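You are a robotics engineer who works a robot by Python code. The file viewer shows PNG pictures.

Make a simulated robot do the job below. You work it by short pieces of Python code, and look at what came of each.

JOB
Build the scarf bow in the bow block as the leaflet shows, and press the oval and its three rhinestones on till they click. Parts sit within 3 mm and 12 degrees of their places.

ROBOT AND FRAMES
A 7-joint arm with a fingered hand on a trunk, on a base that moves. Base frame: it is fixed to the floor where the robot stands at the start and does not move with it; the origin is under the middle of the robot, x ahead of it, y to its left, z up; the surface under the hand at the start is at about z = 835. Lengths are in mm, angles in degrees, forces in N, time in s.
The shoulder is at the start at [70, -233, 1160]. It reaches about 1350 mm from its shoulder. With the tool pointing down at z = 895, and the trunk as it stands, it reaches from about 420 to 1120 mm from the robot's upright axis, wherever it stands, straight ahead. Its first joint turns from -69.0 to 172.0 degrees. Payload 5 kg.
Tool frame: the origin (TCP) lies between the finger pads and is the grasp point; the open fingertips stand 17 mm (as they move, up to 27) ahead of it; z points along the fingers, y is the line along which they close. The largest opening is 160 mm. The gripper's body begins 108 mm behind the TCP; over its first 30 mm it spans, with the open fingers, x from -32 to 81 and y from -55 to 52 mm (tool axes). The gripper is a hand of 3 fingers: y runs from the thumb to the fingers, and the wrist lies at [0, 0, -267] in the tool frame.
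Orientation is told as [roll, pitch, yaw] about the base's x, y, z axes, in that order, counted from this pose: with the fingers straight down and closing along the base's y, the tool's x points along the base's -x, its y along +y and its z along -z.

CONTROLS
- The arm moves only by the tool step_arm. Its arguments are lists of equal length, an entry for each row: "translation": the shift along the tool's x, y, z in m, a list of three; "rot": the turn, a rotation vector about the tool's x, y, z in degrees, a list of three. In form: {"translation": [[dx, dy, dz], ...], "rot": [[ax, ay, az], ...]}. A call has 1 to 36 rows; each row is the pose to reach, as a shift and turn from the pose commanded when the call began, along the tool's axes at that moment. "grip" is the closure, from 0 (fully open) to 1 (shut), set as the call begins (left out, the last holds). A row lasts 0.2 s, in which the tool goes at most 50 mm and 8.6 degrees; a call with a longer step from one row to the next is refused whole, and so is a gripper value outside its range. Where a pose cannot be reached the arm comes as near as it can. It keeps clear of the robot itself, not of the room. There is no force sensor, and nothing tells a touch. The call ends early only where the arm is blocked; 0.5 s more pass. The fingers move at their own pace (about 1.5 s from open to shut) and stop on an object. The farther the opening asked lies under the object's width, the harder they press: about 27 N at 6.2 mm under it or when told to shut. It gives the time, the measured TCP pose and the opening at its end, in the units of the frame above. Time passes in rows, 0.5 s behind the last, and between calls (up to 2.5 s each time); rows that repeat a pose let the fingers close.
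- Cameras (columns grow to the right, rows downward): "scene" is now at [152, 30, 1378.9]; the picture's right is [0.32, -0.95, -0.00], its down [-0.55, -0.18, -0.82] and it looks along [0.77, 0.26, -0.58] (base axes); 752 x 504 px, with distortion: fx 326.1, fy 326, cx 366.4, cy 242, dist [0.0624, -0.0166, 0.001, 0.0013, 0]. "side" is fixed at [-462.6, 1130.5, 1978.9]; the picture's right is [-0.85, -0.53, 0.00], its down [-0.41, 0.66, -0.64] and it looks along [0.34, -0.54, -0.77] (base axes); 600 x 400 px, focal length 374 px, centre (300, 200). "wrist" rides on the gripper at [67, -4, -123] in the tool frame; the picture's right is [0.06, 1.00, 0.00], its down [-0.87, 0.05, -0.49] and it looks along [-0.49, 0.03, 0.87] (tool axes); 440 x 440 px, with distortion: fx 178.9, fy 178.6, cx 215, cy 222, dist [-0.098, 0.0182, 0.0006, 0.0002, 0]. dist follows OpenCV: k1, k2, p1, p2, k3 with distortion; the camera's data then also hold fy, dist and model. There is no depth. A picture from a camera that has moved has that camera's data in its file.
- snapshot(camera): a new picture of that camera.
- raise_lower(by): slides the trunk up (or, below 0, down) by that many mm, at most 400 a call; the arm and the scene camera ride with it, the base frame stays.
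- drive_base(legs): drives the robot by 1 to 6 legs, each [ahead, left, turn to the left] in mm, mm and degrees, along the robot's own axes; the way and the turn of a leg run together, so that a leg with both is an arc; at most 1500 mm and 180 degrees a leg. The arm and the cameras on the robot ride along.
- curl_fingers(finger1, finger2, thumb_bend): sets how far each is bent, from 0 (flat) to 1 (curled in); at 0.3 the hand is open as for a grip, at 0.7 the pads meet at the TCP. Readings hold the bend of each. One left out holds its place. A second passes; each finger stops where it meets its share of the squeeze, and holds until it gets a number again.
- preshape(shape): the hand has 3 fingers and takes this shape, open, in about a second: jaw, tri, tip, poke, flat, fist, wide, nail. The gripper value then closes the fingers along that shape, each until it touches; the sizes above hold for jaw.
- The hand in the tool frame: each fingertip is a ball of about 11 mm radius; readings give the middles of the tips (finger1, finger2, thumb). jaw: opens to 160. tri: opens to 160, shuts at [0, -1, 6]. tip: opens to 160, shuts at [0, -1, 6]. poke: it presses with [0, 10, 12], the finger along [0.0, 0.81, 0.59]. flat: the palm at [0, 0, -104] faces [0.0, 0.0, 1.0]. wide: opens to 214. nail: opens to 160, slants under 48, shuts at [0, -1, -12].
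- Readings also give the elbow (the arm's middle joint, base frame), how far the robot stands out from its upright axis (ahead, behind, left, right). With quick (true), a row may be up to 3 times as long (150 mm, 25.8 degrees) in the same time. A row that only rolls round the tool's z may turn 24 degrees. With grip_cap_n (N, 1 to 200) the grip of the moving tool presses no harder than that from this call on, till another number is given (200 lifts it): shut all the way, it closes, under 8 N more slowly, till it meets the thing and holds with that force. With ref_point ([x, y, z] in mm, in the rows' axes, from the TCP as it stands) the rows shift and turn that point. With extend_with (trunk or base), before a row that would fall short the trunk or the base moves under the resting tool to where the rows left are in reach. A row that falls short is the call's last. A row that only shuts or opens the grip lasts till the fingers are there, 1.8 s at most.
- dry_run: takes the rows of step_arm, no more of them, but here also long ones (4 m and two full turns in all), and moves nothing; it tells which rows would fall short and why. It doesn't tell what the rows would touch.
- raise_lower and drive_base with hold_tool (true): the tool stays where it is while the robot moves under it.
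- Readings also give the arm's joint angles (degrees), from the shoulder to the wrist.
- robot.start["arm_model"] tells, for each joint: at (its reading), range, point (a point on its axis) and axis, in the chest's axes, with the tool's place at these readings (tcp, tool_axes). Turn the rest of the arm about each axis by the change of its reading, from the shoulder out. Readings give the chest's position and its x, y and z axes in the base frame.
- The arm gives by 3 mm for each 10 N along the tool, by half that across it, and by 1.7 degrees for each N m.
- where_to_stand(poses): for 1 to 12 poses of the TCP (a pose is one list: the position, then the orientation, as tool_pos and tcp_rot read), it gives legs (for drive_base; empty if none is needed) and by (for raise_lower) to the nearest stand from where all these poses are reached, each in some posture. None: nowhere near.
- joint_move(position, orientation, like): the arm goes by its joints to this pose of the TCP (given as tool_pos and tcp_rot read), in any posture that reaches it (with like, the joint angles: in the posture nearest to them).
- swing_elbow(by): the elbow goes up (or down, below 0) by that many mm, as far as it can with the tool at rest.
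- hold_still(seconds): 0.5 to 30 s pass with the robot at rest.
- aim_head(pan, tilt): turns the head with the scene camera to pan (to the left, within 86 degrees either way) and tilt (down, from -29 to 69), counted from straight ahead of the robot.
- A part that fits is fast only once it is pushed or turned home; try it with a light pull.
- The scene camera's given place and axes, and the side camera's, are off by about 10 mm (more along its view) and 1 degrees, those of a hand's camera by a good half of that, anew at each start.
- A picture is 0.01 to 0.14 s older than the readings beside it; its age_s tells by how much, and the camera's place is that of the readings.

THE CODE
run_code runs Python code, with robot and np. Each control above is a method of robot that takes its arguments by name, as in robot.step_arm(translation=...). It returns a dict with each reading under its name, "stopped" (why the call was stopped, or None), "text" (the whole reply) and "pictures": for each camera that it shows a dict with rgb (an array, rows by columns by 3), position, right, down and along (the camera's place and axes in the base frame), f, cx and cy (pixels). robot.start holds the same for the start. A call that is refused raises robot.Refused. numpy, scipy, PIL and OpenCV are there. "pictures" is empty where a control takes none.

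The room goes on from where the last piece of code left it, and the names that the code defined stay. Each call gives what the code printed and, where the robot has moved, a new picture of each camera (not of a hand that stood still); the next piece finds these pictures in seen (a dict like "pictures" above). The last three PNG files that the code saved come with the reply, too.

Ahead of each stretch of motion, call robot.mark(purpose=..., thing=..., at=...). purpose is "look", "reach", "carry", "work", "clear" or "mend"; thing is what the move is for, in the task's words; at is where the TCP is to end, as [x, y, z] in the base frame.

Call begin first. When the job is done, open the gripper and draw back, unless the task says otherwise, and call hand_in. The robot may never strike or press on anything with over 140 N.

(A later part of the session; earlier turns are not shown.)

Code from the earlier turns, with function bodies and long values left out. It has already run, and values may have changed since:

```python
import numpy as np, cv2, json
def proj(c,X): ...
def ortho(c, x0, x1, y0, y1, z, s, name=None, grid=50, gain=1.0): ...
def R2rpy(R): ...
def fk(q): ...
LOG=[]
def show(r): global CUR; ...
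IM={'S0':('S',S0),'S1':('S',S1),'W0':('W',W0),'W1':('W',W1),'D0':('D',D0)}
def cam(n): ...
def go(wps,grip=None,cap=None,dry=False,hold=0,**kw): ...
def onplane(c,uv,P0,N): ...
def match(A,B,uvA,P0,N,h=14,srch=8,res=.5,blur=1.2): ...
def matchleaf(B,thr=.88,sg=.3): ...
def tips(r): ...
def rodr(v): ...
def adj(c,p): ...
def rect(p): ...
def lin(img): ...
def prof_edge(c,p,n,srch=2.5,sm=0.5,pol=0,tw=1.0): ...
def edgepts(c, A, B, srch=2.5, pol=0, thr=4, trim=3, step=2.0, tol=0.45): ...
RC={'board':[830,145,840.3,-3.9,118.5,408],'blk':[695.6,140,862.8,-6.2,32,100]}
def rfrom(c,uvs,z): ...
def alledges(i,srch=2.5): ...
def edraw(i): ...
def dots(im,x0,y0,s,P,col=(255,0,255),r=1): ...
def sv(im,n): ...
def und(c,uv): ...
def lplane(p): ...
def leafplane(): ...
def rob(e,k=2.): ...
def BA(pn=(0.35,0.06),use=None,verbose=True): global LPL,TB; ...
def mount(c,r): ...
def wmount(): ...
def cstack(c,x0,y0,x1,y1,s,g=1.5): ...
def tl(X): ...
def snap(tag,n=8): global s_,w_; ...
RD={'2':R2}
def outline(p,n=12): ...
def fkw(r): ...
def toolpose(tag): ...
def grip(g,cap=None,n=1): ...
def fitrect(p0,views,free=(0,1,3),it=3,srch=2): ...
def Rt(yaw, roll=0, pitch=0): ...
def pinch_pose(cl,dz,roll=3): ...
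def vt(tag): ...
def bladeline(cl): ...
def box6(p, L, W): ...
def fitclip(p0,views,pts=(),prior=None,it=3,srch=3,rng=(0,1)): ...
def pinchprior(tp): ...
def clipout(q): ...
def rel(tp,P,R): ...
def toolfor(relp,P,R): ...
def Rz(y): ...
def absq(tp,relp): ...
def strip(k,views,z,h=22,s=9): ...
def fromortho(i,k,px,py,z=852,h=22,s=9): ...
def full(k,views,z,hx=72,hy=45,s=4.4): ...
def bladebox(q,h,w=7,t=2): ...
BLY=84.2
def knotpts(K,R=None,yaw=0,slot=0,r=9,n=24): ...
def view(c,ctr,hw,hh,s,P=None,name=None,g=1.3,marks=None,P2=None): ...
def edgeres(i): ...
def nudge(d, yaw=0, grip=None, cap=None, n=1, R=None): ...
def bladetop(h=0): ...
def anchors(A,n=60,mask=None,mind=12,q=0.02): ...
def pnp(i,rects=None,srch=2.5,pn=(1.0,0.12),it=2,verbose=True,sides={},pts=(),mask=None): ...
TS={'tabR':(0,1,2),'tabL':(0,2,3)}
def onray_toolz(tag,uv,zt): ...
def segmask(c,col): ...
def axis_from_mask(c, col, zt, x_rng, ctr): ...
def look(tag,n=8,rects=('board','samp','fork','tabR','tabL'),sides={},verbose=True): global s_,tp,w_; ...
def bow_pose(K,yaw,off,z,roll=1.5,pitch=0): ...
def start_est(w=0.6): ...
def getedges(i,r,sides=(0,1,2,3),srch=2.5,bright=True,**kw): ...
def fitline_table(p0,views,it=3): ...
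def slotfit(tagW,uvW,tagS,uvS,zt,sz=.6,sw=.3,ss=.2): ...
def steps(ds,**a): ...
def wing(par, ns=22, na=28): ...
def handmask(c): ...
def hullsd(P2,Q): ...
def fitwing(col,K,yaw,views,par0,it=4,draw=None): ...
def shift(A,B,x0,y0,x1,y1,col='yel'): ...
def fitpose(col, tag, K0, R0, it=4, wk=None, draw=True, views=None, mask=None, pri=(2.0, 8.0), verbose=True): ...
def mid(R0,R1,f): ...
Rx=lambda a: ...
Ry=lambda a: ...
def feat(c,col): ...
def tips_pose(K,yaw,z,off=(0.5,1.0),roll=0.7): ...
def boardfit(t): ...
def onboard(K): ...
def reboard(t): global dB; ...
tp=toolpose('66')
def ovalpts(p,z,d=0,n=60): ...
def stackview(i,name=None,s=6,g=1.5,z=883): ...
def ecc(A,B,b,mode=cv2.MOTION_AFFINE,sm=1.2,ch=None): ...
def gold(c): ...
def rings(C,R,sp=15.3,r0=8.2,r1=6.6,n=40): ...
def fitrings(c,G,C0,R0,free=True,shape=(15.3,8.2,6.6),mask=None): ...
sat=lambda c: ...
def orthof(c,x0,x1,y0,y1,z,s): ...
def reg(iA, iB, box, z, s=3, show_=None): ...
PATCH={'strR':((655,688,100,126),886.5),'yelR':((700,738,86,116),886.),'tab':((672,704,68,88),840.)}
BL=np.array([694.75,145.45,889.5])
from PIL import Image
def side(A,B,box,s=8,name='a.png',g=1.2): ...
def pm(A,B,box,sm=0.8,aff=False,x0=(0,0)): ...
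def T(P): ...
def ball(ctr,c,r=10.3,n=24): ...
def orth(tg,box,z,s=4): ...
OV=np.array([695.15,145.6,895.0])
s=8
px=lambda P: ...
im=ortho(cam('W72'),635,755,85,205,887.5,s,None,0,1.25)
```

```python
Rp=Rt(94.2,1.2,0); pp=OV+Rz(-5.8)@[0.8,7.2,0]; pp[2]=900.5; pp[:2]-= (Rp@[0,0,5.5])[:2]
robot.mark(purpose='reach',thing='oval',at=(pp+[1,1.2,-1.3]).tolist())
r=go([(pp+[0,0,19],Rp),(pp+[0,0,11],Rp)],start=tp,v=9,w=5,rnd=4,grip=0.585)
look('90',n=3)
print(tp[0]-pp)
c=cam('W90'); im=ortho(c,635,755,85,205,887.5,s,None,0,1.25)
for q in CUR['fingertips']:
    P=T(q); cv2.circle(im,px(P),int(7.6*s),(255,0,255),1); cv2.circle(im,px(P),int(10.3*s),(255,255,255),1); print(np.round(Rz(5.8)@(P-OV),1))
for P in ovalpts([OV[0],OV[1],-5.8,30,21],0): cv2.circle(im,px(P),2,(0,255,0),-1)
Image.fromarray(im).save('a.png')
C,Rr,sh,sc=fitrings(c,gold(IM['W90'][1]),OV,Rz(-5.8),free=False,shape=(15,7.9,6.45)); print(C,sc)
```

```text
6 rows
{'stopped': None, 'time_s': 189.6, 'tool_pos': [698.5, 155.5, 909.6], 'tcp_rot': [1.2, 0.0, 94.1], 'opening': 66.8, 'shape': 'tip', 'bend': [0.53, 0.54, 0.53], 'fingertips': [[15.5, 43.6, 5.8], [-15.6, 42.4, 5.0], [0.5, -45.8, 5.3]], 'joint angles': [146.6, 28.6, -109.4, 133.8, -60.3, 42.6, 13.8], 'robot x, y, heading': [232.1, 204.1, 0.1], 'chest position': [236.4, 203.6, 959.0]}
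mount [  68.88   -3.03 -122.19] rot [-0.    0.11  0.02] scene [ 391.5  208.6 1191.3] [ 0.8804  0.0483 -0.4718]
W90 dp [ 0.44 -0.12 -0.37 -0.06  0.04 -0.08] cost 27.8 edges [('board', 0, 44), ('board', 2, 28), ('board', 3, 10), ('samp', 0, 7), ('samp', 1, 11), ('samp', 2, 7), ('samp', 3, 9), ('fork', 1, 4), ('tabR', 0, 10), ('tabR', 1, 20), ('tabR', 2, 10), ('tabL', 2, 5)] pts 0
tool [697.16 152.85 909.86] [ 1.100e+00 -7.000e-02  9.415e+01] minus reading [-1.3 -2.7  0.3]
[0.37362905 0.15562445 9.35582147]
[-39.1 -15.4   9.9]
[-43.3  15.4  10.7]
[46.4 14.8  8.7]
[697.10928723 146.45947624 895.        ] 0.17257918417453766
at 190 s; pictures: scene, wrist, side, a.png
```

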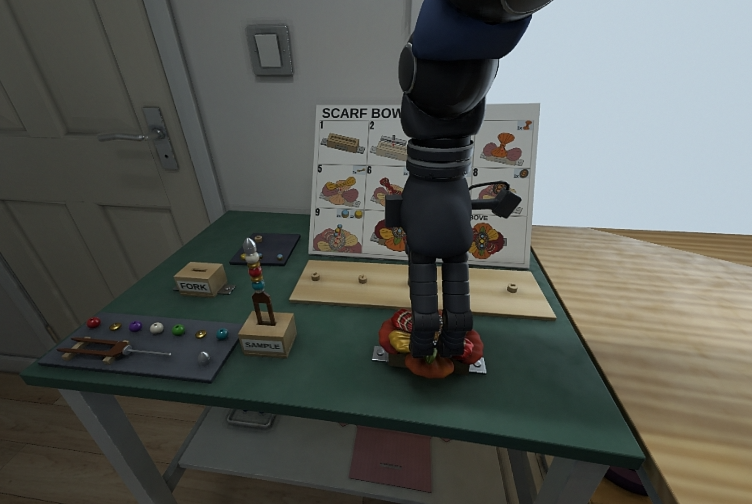

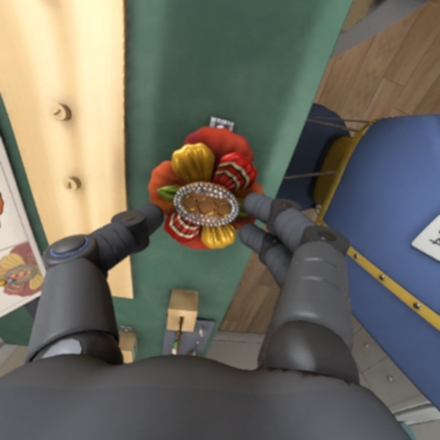

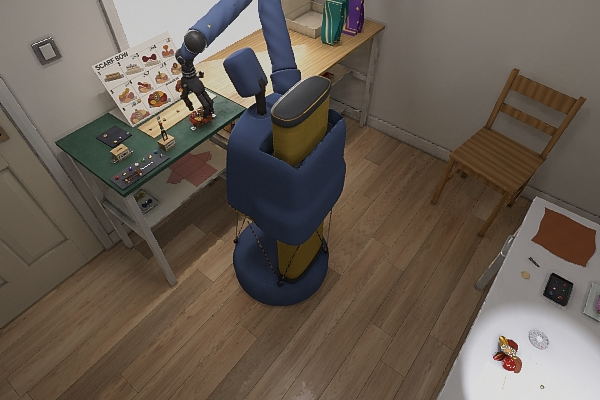

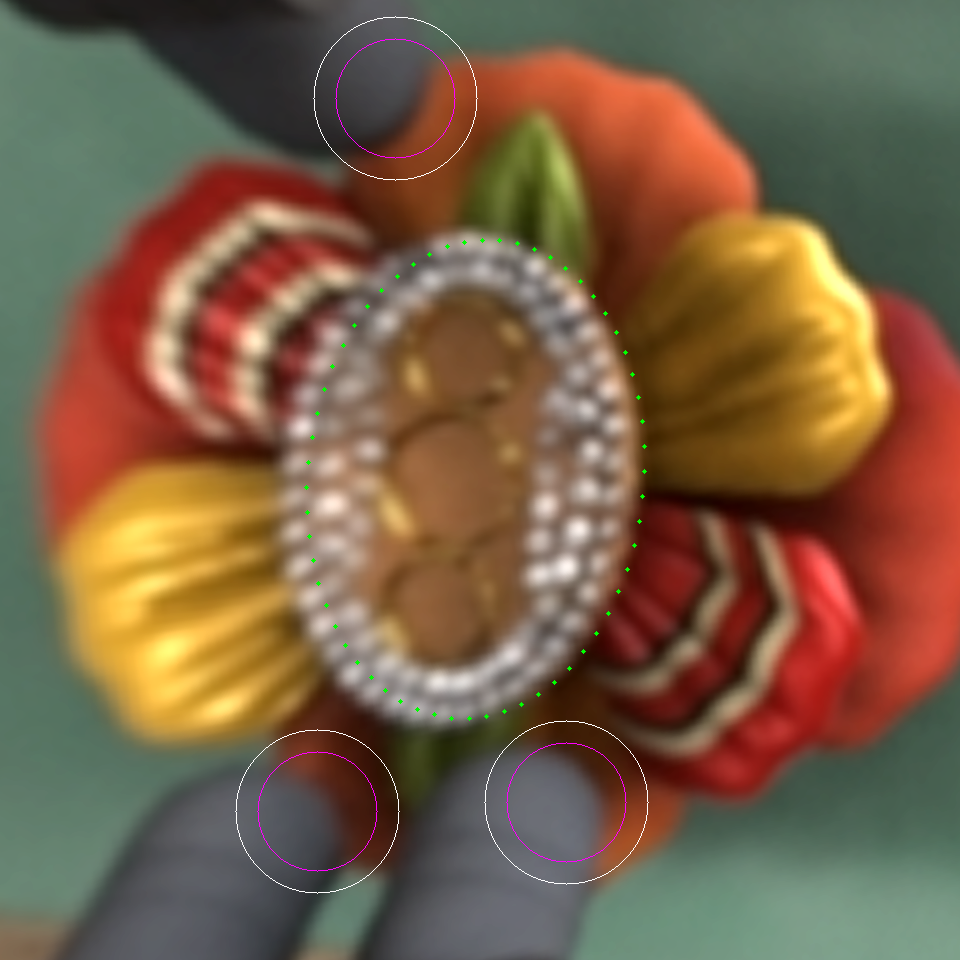

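```python
u=Rz(4.2)[:,0]
r=steps([-1.5*u+[0,0,-2],-2.4*u+[0,0,-5],-2.6*u+[0,0,-8],-2.6*u+[0,0,-9.1]])
r=grip(0.79,5)
look('91',n=2)
side(IM['S90'][1]['rgb'],IM['S91'][1]['rgb'],(370,295,495,385),6,'b.png',1.6)
view(cam('W91'),BL,70,70,7,name='a.png',P=ovalpts([OV[0],OV[1],-6,30,21],893.8))
for q in CUR['fingertips']: print(np.round(Rz(5.8)@(T(q)-OV),1))
```

```text
{'stopped': None, 'time_s': 190.7, 'tool_pos': [695.5, 153.1, 898.5], 'tcp_rot': [1.2, 0.0, 94.1], 'opening': 66.8, 'shape': 'tip', 'bend': [0.53, 0.54, 0.53], 'fingertips': [[15.5, 43.6, 5.8], [-15.6, 42.4, 5.0], [0.5, -45.8, 5.3]], 'joint angles': [145.9, 28.7, -109.4, 134.7, -60.1, 41.5, 14.6], 'robot x, y, heading': [232.1, 204.1, 0.1], 'chest position': [236.4, 203.6, 959.0]}
{'stopped': None, 'time_s': 191.8, 'tool_pos': [695.5, 153.1, 898.7], 'tcp_rot': [1.2, 0.0, 94.1], 'opening': 47.8, 'shape': 'tip', 'bend': [0.57, 0.6, 0.58], 'fingertips': [[15.4, 35.5, 5.9], [-15.9, 30.8, 6.2], [-0.4, -35.6, 5.6]], 'joint angles': [145.9, 28.7, -109.4, 134.7, -60.1, 41.5, 14.5], 'robot x, y, heading': [232.1, 204.1, 0.1], 'chest position': [236.4, 203.6, 959.0]}
mount [  67.76   -4.15 -125.31] rot [-0.    0.19  0.11] scene [ 391.6  208.6 1191.3] [ 0.8804  0.0483 -0.4718]
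W91 dp [ 1.11 -0.86  1.06 -0.09  0.1  -0.06] cost 38.5 edges [('board', 0, 42), ('board', 2, 29), ('board', 3, 6), ('samp', 0, 6), ('samp', 1, 11), ('samp', 2, 7), ('samp', 3, 10), ('tabR', 0, 11), ('tabR', 1, 21), ('tabR', 2, 11), ('tabL', 2, 5)] pts 0
tool [694.6  151.68 900.49] [ 1.05 -0.1  94.2 ] minus reading [-0.9 -1.4  1.8]
a.png origin 134 139 scale 7
[-33.6 -15.4   0.2]
[-34.4  16.3  -0.1]
[33.7 12.6 -0.8]
at 192 s; pictures: scene, wrist, side, b.png, a.png
```

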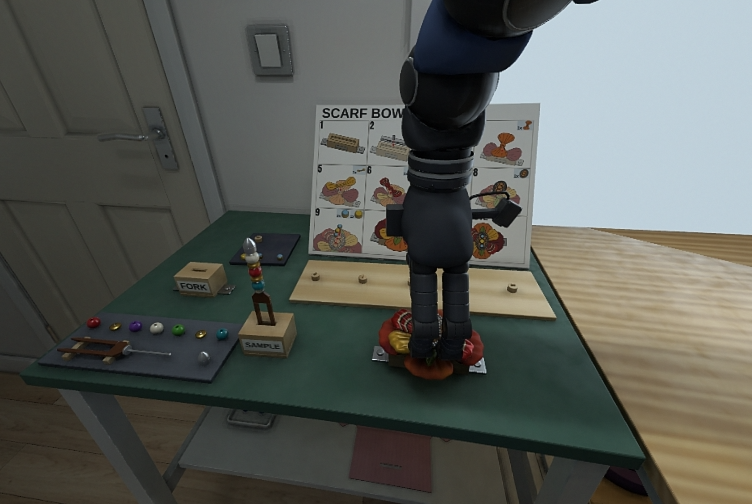

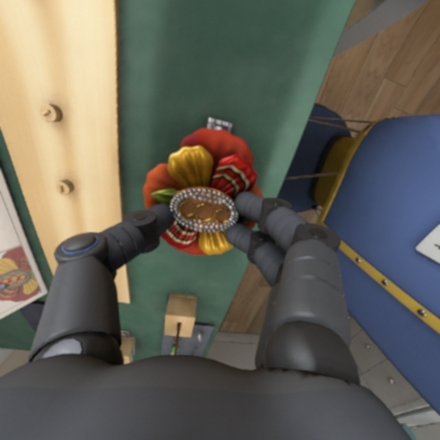

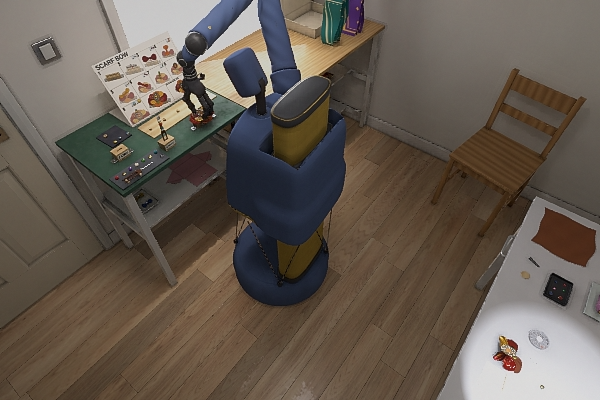

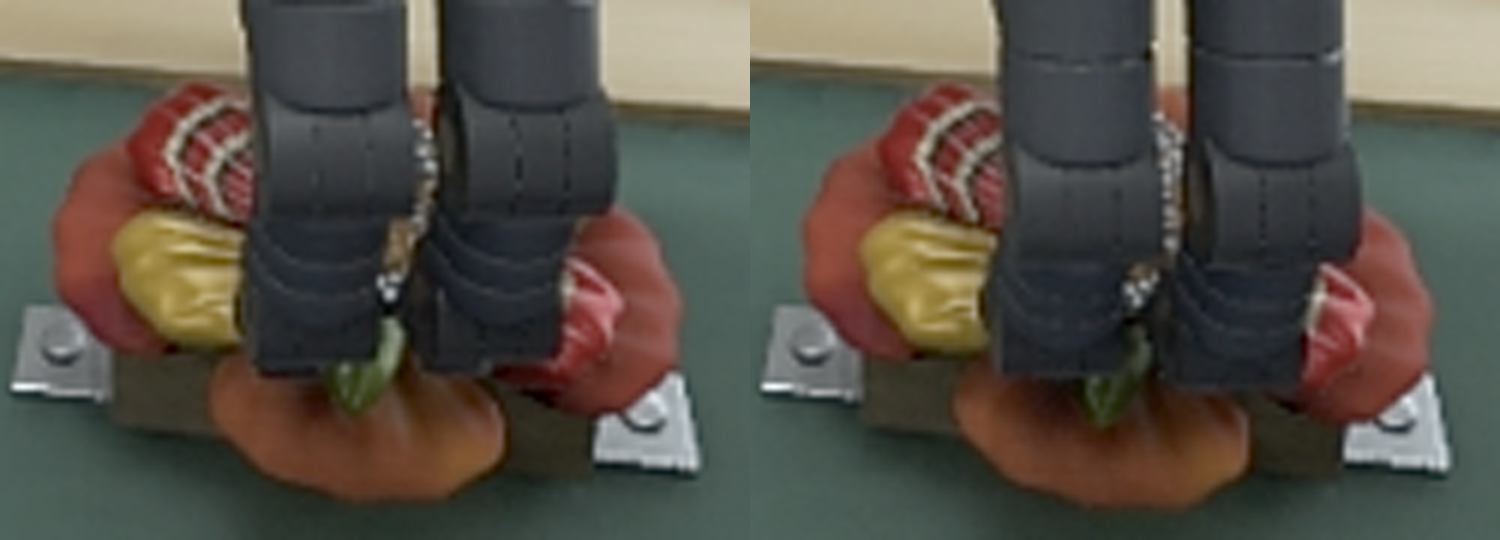

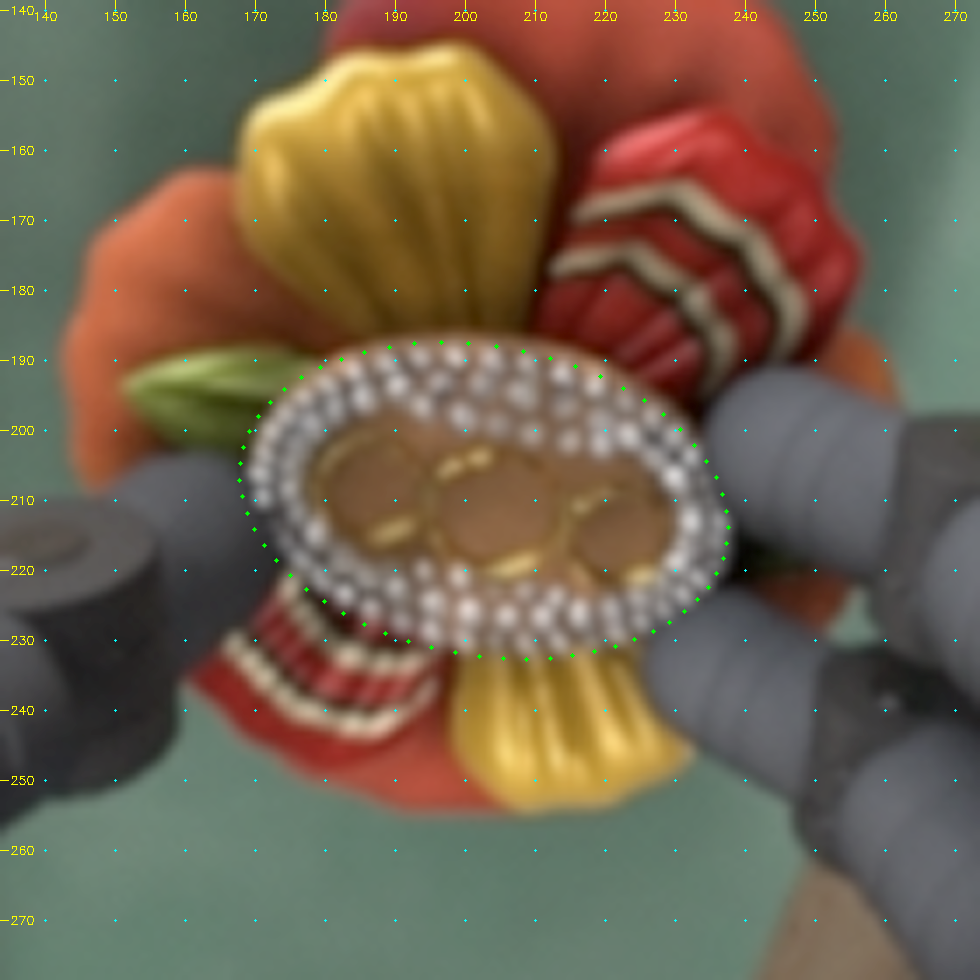

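```python
robot.mark(purpose='work',thing='oval',at=[695.5,153.1,901.9])
r=steps([[0,0,1.2],[0,0,2.6],[0,0,3.3]])
look('92',n=2)
side(IM['S91'][1]['rgb'],IM['S92'][1]['rgb'],(370,295,495,385),6,'b.png',1.6)
side(IM['W91'][1]['rgb'],IM['W92'][1]['rgb'],(135,115,275,260),5,'a.png')
A=IM['S91'][1]; B=IM['S92'][1]
for nm,box in(('boltL',(370,345,386,364)),('boltR',(468,364,490,376)),('redL',(376,325,388,350)),('redR',(474,335,486,356)),('orange',(405,368,455,383)),('yel',(387,329,406,352)),('str',(391,306,407,328)),('hand',(412,285,468,325))): print(nm,pm(A,B,box,x0=(0,-1)))
A=IM['W91'][1]; B=IM['W92'][1]
for nm,box in(('oval',(178,196,230,228)),('yel',(165,142,212,180)),('str',(214,152,258,188)),('red',(185,124,250,142)),('bolt',(205,114,236,127))): print(nm,pm(A,B,box))
```

```text
{'stopped': None, 'time_s': 193.2, 'tool_pos': [694.3, 153.4, 903.0], 'tcp_rot': [1.1, 0.0, 94.1], 'opening': 46.5, 'shape': 'tip', 'bend': [0.57, 0.6, 0.58], 'fingertips': [[15.4, 35.5, 5.9], [-15.9, 30.8, 6.2], [0.4, -34.7, 5.1]], 'joint angles': [146.1, 28.7, -109.2, 134.5, -60.2, 41.8, 14.4], 'robot x, y, heading': [232.1, 204.1, 0.1], 'chest position': [234.6, 204.6, 958.9]}
mount [  68.09   -4.8  -122.71] rot [0.05 0.04 0.05] scene [ 391.6  208.5 1191.3] [ 0.8804  0.0483 -0.4718]
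W92 dp [ 0.56  0.24  0.3  -0.08  0.01 -0.06] cost 25.5 edges [('board', 0, 43), ('board', 2, 30), ('board', 3, 6), ('samp', 0, 6), ('samp', 1, 11), ('samp', 2, 7), ('samp', 3, 10), ('tabR', 0, 10), ('tabR', 1, 21), ('tabR', 2, 11), ('tabL', 0, 4)] pts 0
tool [694.35 152.44 903.43] [ 1.03 -0.15 94.18] minus reading [ 0.1 -1.   0.4]
boltL (array([ 0.076, -0.005]), 0.0481)
boltR (array([-0.075, -0.043]), 0.0765)
redL (array([-0.473, -0.887]), 0.0427)
redR (array([-0.087, -1.54 ]), 0.0376)
orange (array([-0.503, -0.96 ]), 0.0527)
yel (array([-0.483, -1.048]), 0.0568)
str (array([-0.692, -0.923]), 0.097)
hand (array([-0.593, -2.302]), 0.0541)
oval (array([ 0.172, -0.258]), 0.0743)
yel (array([-0.074, -0.077]), 0.0431)
str (array([-0.181, -0.517]), 0.0513)
red (array([-0.083, -0.393]), 0.049)
bolt (array([ 0.163, -0.955]), 0.0705)
at 194 s; pictures: scene, wrist, side, b.png, a.png
```

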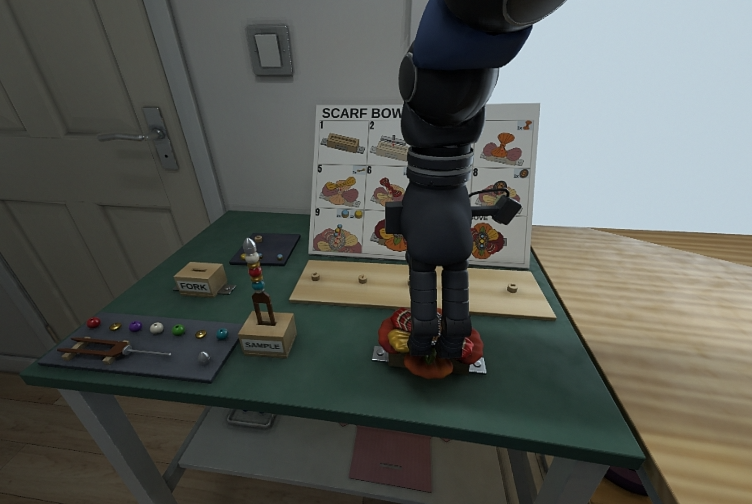

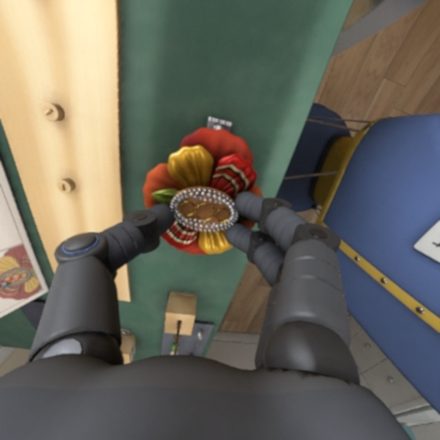

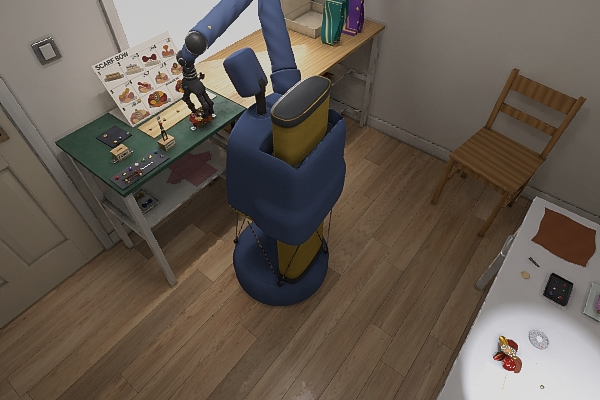

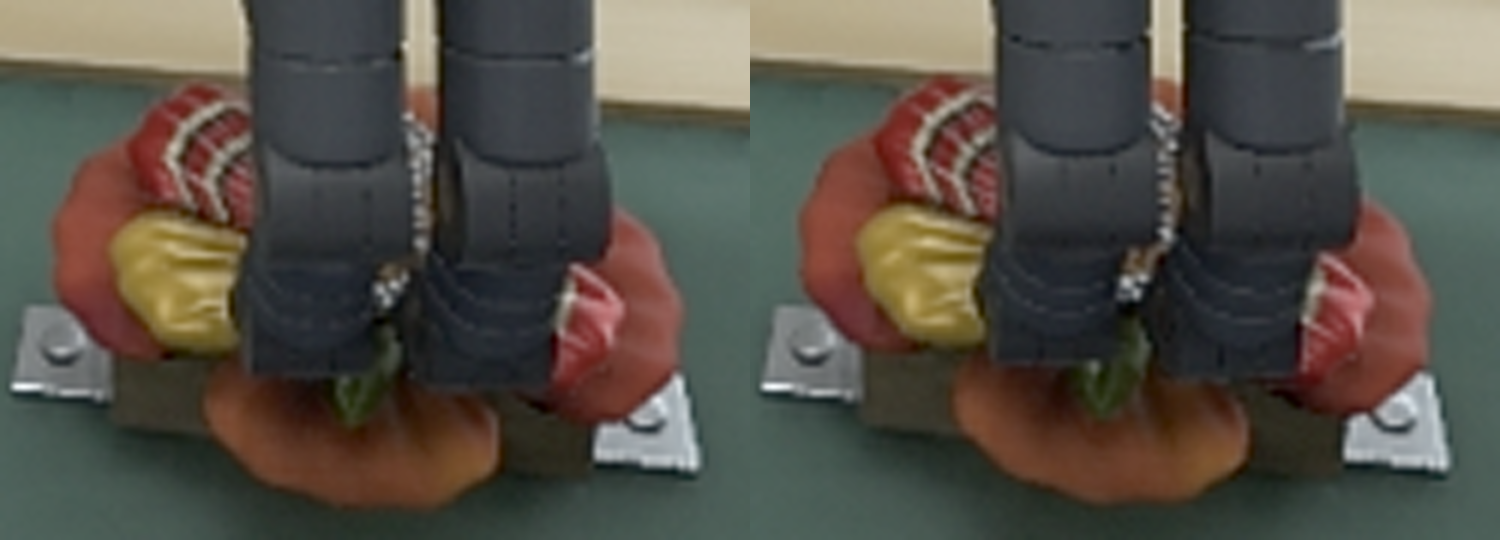

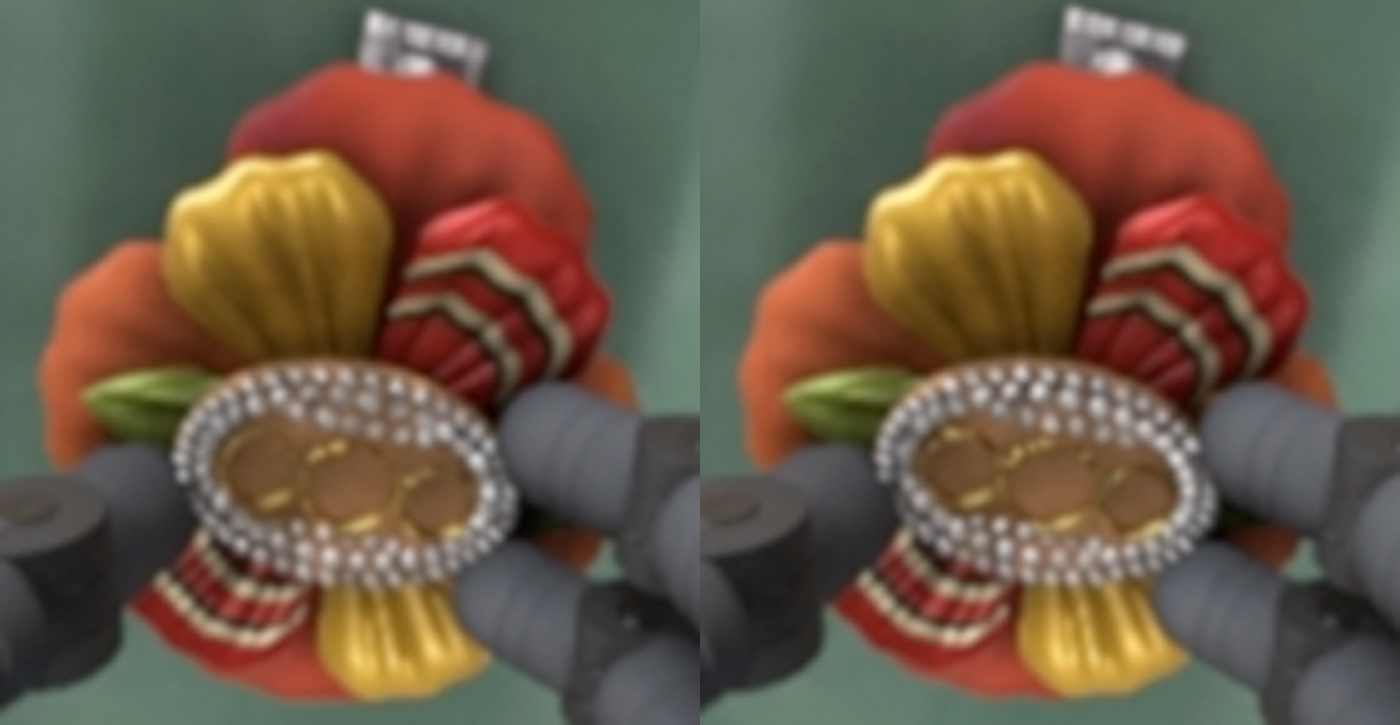

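```python
for k,v in RC.items(): print(k,np.round(np.array(v,float),2) if not isinstance(v,dict) else v)
print(TS)
for tg in ('15','16','73','74','75','76'):
    if 'W'+tg in IM:
        p,R=toolpose(tg); print(tg,np.round(p,1),np.round(R2rpy(R),1),np.round(proj(cam('W'+tg),np.array([[923,404.5,846],[923,445,846],[923,475,846]])),0).tolist())
print([k for k in RD if RD[k].get('shape')=='nail'])
```

```text
board [848.65 150.04 844.07  -4.04 119.47 409.23]
blk [694.82 145.42 865.95  -5.9   32.2  100.14]
rec [694.64 145.18 865.87  -5.88  14.84  82.33]
pad [973.8  446.11 842.09  -2.71 120.25 111.72]
fork [838.38 515.16 876.97  -5.89  43.93  59.81]
samp [715.18 360.3  876.6   -3.52  43.97  59.85]
clip [980.3  410.64 853.67   3.48  80.34  12.27]
tabR [688.6   83.83 840.15  -5.9   23.19  19.56]
tabL [701.1  205.96 839.31  -5.9   23.24  21.05]
{'tabR': (0, 1, 2), 'tabL': (0, 2, 3), 'table': (0,)}
15 [846.2 244.3 883.6] [ 1.5  0.3 -3.9] [[330.0, 255.0], [357.0, 253.0], [376.0, 252.0]]
16 [850.5 242.4 863.9] [ 1.6 -0.3 -4.5] [[342.0, 261.0], [371.0, 259.0], [392.0, 257.0]]
73 [997.3 472.3 883. ] [ 1.3 -0.2 87.6] [[288.0, 133.0], [280.0, 178.0], [275.0, 206.0]]
74 [996.2 474.3 866.6] [ 0.3  0.  88.4] [[297.0, 133.0], [287.0, 183.0], [280.0, 213.0]]
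75 [995.9 474.2 866.6] [ 0.3  0.1 88.3] [[297.0, 133.0], [287.0, 183.0], [280.0, 213.0]]
76 [997.2 472.6 881.3] [ 0.3 -0.2 88.2] [[291.0, 134.0], [282.0, 179.0], [276.0, 208.0]]
['8']
at 194 s; pictures: none, as the robot has not moved
```

```python
ST=np.array([[923,404.5,846],[923,445,846],[923,475,846.]])
def tiles(tags,P,hw=14,s=12,g=1.7,name='a.png',over=None):
    rows=[]
    for tg in tags:
        c=cam(tg); row=[]
        for k,X in enumerate(P):
            u=np.round(proj(c,X)).astype(int); x0,y0=u[0]-hw,u[1]-hw
            f=IM[tg][1]['f32'][max(y0,0):y0+2*hw,max(x0,0):x0+2*hw]
            im=cv2.resize((255*np.clip(f/255,0,1)**(1/g)).astype(np.uint8),(2*hw*s,2*hw*s),interpolation=cv2.INTER_CUBIC)
            if over is not None:
                for Q,col in over(k,c):
                    for uv in proj(c,Q): cv2.circle(im,(int(round((uv[0]-x0+.5)*s)),int(round((uv[1]-y0+.5)*s))),1,col,-1)
            cv2.putText(im,'%s %d,%d'%(tg,x0,y0),(3,14),0,.45,(255,255,0),1); row.append(im)
        rows.append(np.hstack(row))
    Image.fromarray(np.vstack(rows)).save(name)
tiles(['W15','W16','W73','W74'],ST,name='a.png',s=11)
view(cam('W74'),[940,440,843],90,110,5,name='b.png',g=1.8,P=np.vstack([np.linspace(rect(RC['pad'])[i],rect(RC['pad'])[(i+1)%4],25) for i in range(4)]))
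print(np.round(rect(RC['board']),1),np.round(rect(RC['pad']),1))
```

```text
b.png origin 178 65 scale 5
[[803.5 358.4 844.1]
 [774.7 -49.9 844.1]
 [893.8 -58.3 844.1]
 [922.6 349.9 844.1]] [[ 916.4  504.8  842.1]
 [ 911.1  393.2  842.1]
 [1031.2  387.5  842.1]
 [1036.5  499.1  842.1]]
at 194 s; pictures: a.png, b.png
```

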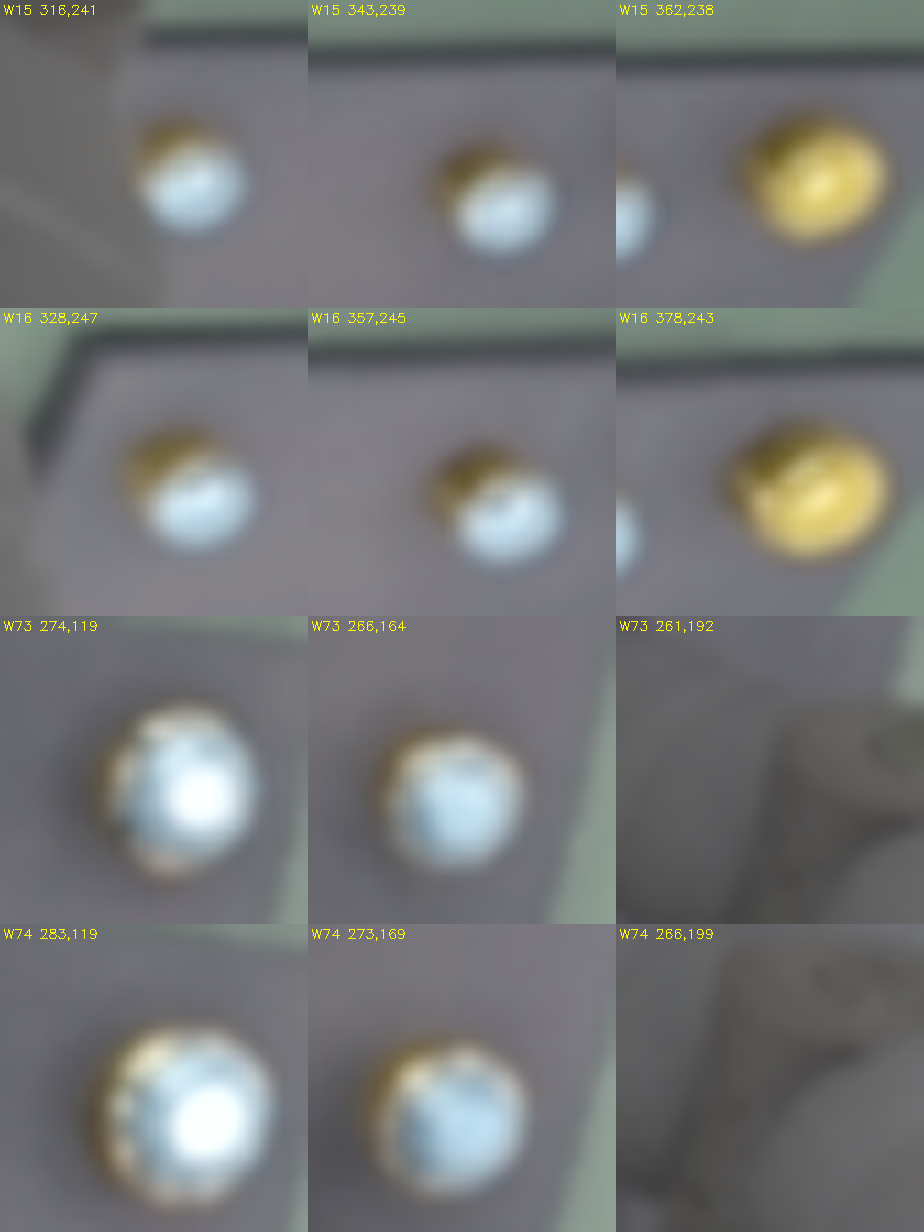

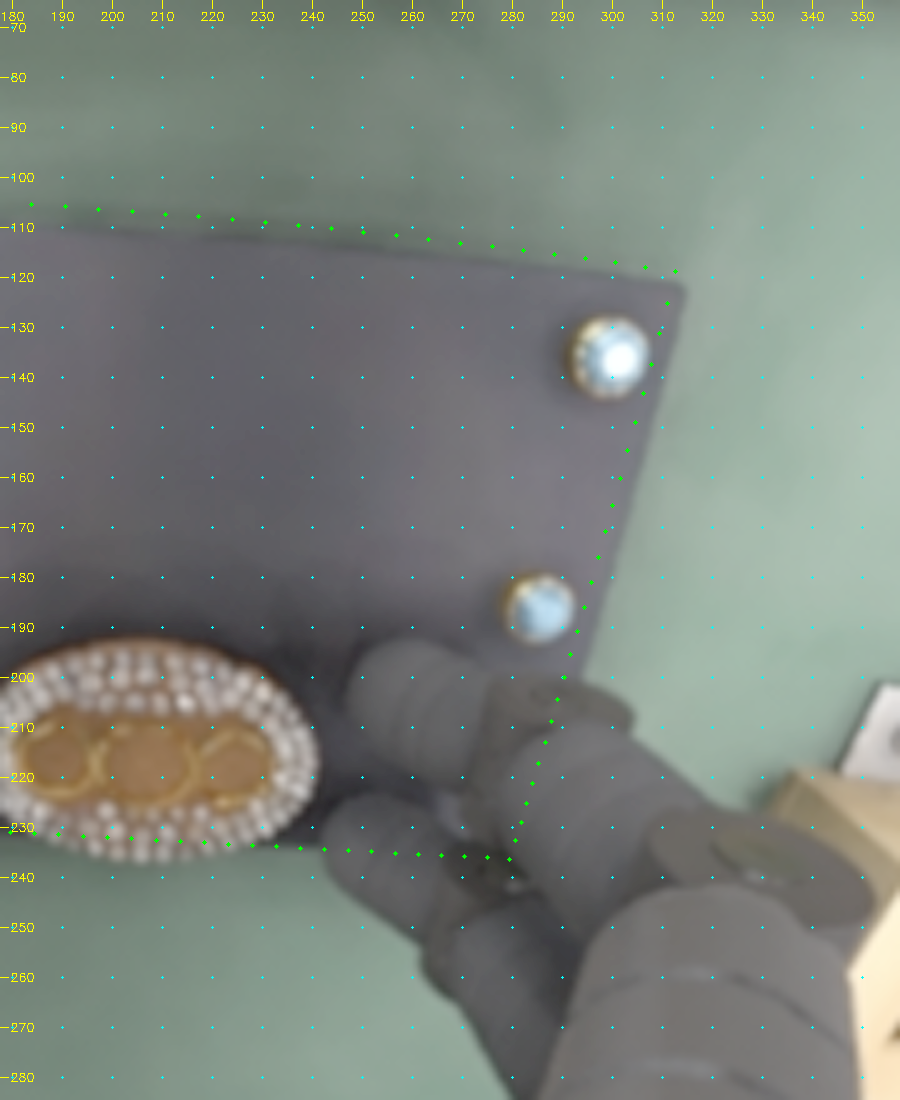

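```python
print(RD['8']['text'])
for l in LOG:
    if l.get('shape')=='nail': print(l['time_s'],l['tool_pos'],l['tcp_rot'],l['opening'],l['bend'],l['fingertips'])
p8,R8=toolpose('8'); print(p8,R2rpy(R8))
T8=lambda q:p8+np.array(q,float)@R8.T
F=RD['8']['fingertips']
def nails(F,fw=7,dn=11.5,hw=5.5):
    out=[]
    for k,q in enumerate(F):
        sg=1 if k==2 else -1
        out+=[[q[0]+x,q[1]+sg*fw,q[2]+dn] for x in np.linspace(-hw,hw,5)]
    return np.array(out)
view(cam('W8'),p8,90,60,6,name='a.png',g=1.6,P=T8(nails(F)),P2=np.vstack([ball(T8(q),cam('W8')) for q in F]))
view(cam('S8'),p8+[0,0,25],50,45,10,name='b.png',g=2.0,P=T8(nails(F)),P2=np.vstack([ball(T8(q),cam('S8')) for q in F]))
view(cam('S8'),p8+[0,0,25],50,45,10,name='c.png',g=2.0)
```

```text
time_s: 33.2
tool_pos: [772.9, 206.0, 944.0]
tcp_rot: [-0.1, 0.4, 0.3]
opening: 24.8
shape: nail
bend: [0.7, 0.7, 0.54]
fingertips: [[14.8, 20.6, -11.9], [-15.5, 21.2, -11.1], [-0.1, -23.6, -13.6]]
joint angles: [145.6, 21.9, -111.0, 121.4, -63.2, 44.4, 100.2]
elbow: [613.8, -204.6, 1394.4]
joints allow a turn about the tool's z of: [70.0, -280.0]
trunk travel left (down, up): [-350.0, 590.0]
robot x, y, heading: [232.1, 204.1, 0.1]
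stands out: [600.0, 280.0, 280.0, 499.0]
chest position: [236.6, 203.1, 959.1]
chest axes: [[1.0, -0.0002, -0.0034], [0.0002, 1.0, 0.0026], [0.0034, -0.0026, 1.0]]
head pan, tilt: [3.1, 28.0]
[772.95016715 205.19022351 945.28884146] [-0.22235751  0.43136944  0.24796218]
a.png origin 113 162 scale 6
b.png origin 332 197 scale 10
c.png origin 332 197 scale 10
at 194 s; pictures: a.png, b.png, c.png
```

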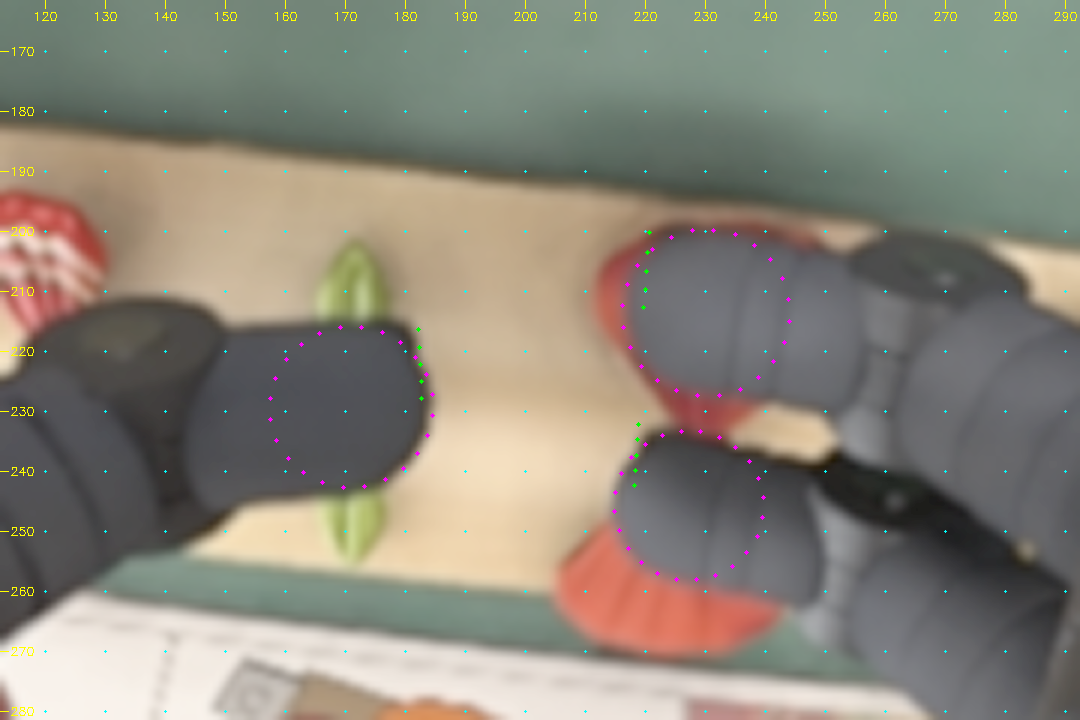

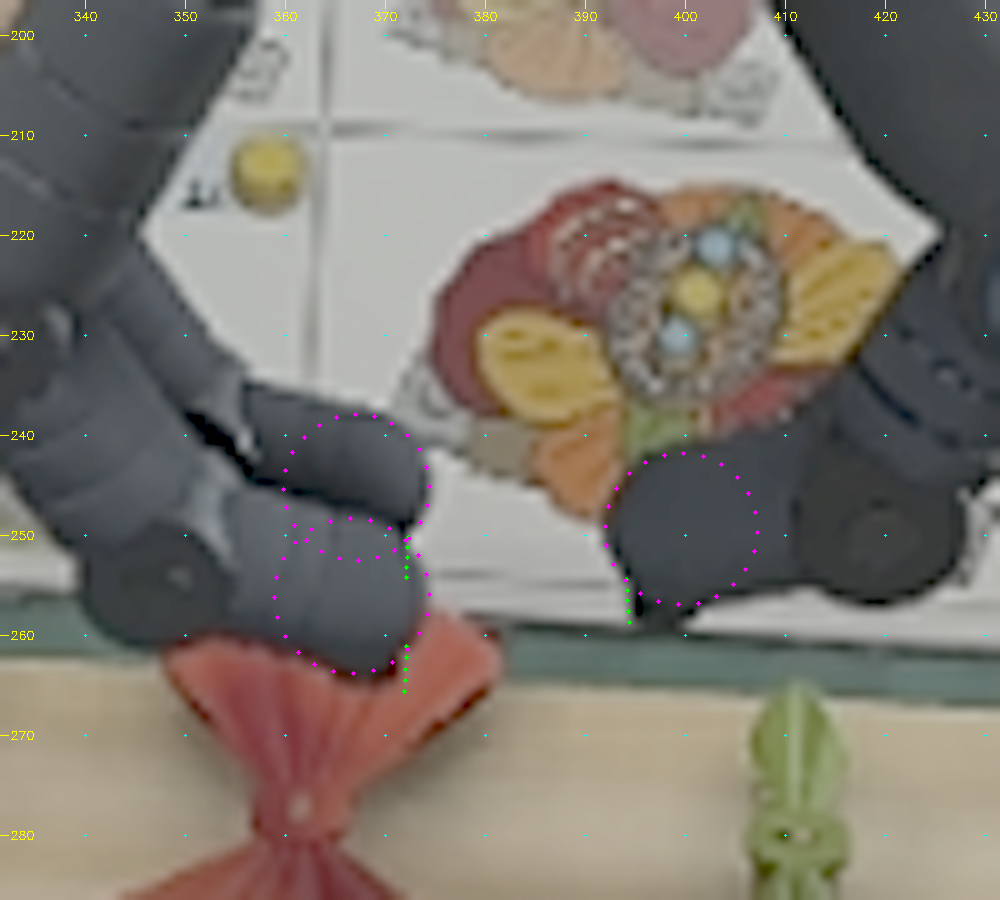

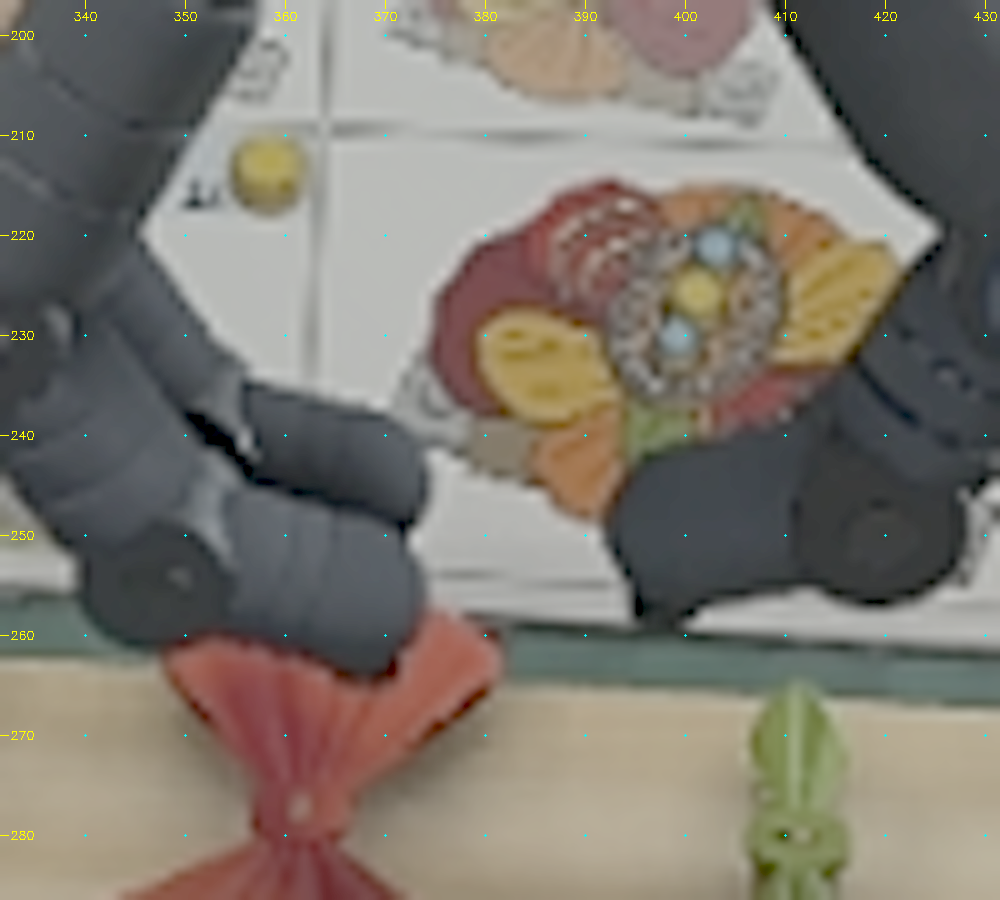

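```python
robot.mark(purpose='clear',thing='oval',at=[697,156,927])
r=steps([[0.2,-0.3,-1.5],[0.4,-0.5,-2.9],[0.4,-0.5,-3.3]])
r=steps([[0,0,0],[0,0,0.6],[0,0,2],[0,0,7],[0,0,15],[0.5,1,23],[1.5,3,28]],grip=0.6,grip_cap_n=20)
robot.mark(purpose='reach',thing='blue rhinestone',at=[921,452,846])
r=robot.preshape(shape='nail'); show(r)
look('93',n=6)
c=cam('W93'); C,Rr,sh,sc=fitrings(c,gold(IM['W93'][1]),OV,Rz(-5.8),free=False,shape=(15,7.9,6.45)); print(C,sc)
view(c,OV,50,45,10,name='a.png',P=ovalpts([OV[0],OV[1],-5.8,30,21],893.8))
view(cam('S93'),OV,65,50,8,name='b.png',g=1.6,P=ovalpts([OV[0],OV[1],-5.8,30,21],893.8))
stackview('W93','c.png')
```

```text
{'stopped': None, 'time_s': 194.7, 'tool_pos': [695.4, 153.3, 900.5], 'tcp_rot': [1.2, -0.1, 94.1], 'opening': 46.4, 'shape': 'tip', 'bend': [0.57, 0.6, 0.58], 'fingertips': [[15.0, 36.0, 7.2], [-15.9, 30.8, 6.2], [0.4, -34.7, 5.1]], 'joint angles': [146.3, 28.6, -109.9, 134.6, -59.6, 41.6, 14.4], 'robot x, y, heading': [232.1, 204.1, 0.1], 'chest position': [236.0, 204.3, 960.6]}
{'stopped': None, 'time_s': 197.5, 'tool_pos': [697.7, 156.1, 926.6], 'tcp_rot': [1.1, 0.0, 94.1], 'opening': 63.7, 'shape': 'tip', 'bend': [0.54, 0.54, 0.54], 'fingertips': [[15.4, 43.4, 6.9], [-14.9, 41.7, 6.2], [0.5, -43.7, 5.7]], 'joint angles': [147.9, 28.7, -108.8, 132.7, -61.1, 44.7, 13.0], 'robot x, y, heading': [232.1, 204.1, 0.1], 'chest position': [236.1, 204.4, 960.6]}
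{'stopped': None, 'time_s': 198.4, 'tool_pos': [697.4, 156.9, 928.2], 'tcp_rot': [1.2, 0.0, 94.1], 'opening': 158.9, 'shape': 'nail', 'bend': [0.31, 0.3, 0.32], 'fingertips': [[15.5, 87.7, 7.0], [-14.6, 89.2, 6.4], [-0.3, -89.9, 6.4]], 'joint angles': [147.8, 28.6, -108.7, 132.6, -61.1, 44.7, 13.1], 'robot x, y, heading': [232.1, 204.1, 0.1], 'chest position': [236.0, 204.3, 960.6]}
mount [  68.19   -4.67 -123.02] rot [-0.03  0.08 -0.01] scene [ 391.5  208.6 1191.9] [ 0.8804  0.0483 -0.4717]
W93 dp [ 1.31  0.24  0.17 -0.1  -0.01 -0.09] cost 44.9 edges [('board', 0, 54), ('board', 2, 33), ('board', 3, 13), ('samp', 0, 7), ('samp', 1, 10), ('samp', 2, 7), ('samp', 3, 9), ('fork', 1, 6), ('fork', 3, 5), ('tabR', 0, 8), ('tabR', 1, 18), ('tabR', 2, 9), ('tabL', 0, 4), ('tabL', 2, 5), ('tabL', 3, 4)] pts 0
tool [696.76 155.53 928.99] [ 1.090e+00 -8.000e-02  9.413e+01] minus reading [-0.6 -1.4  0.8]
[695.2058402 145.4642993 895.       ] 0.2171243578195572
a.png origin 157 151 scale 10
b.png origin 365 277 scale 8
at 198 s; pictures: scene, wrist, side, a.png, b.png, c.png
```

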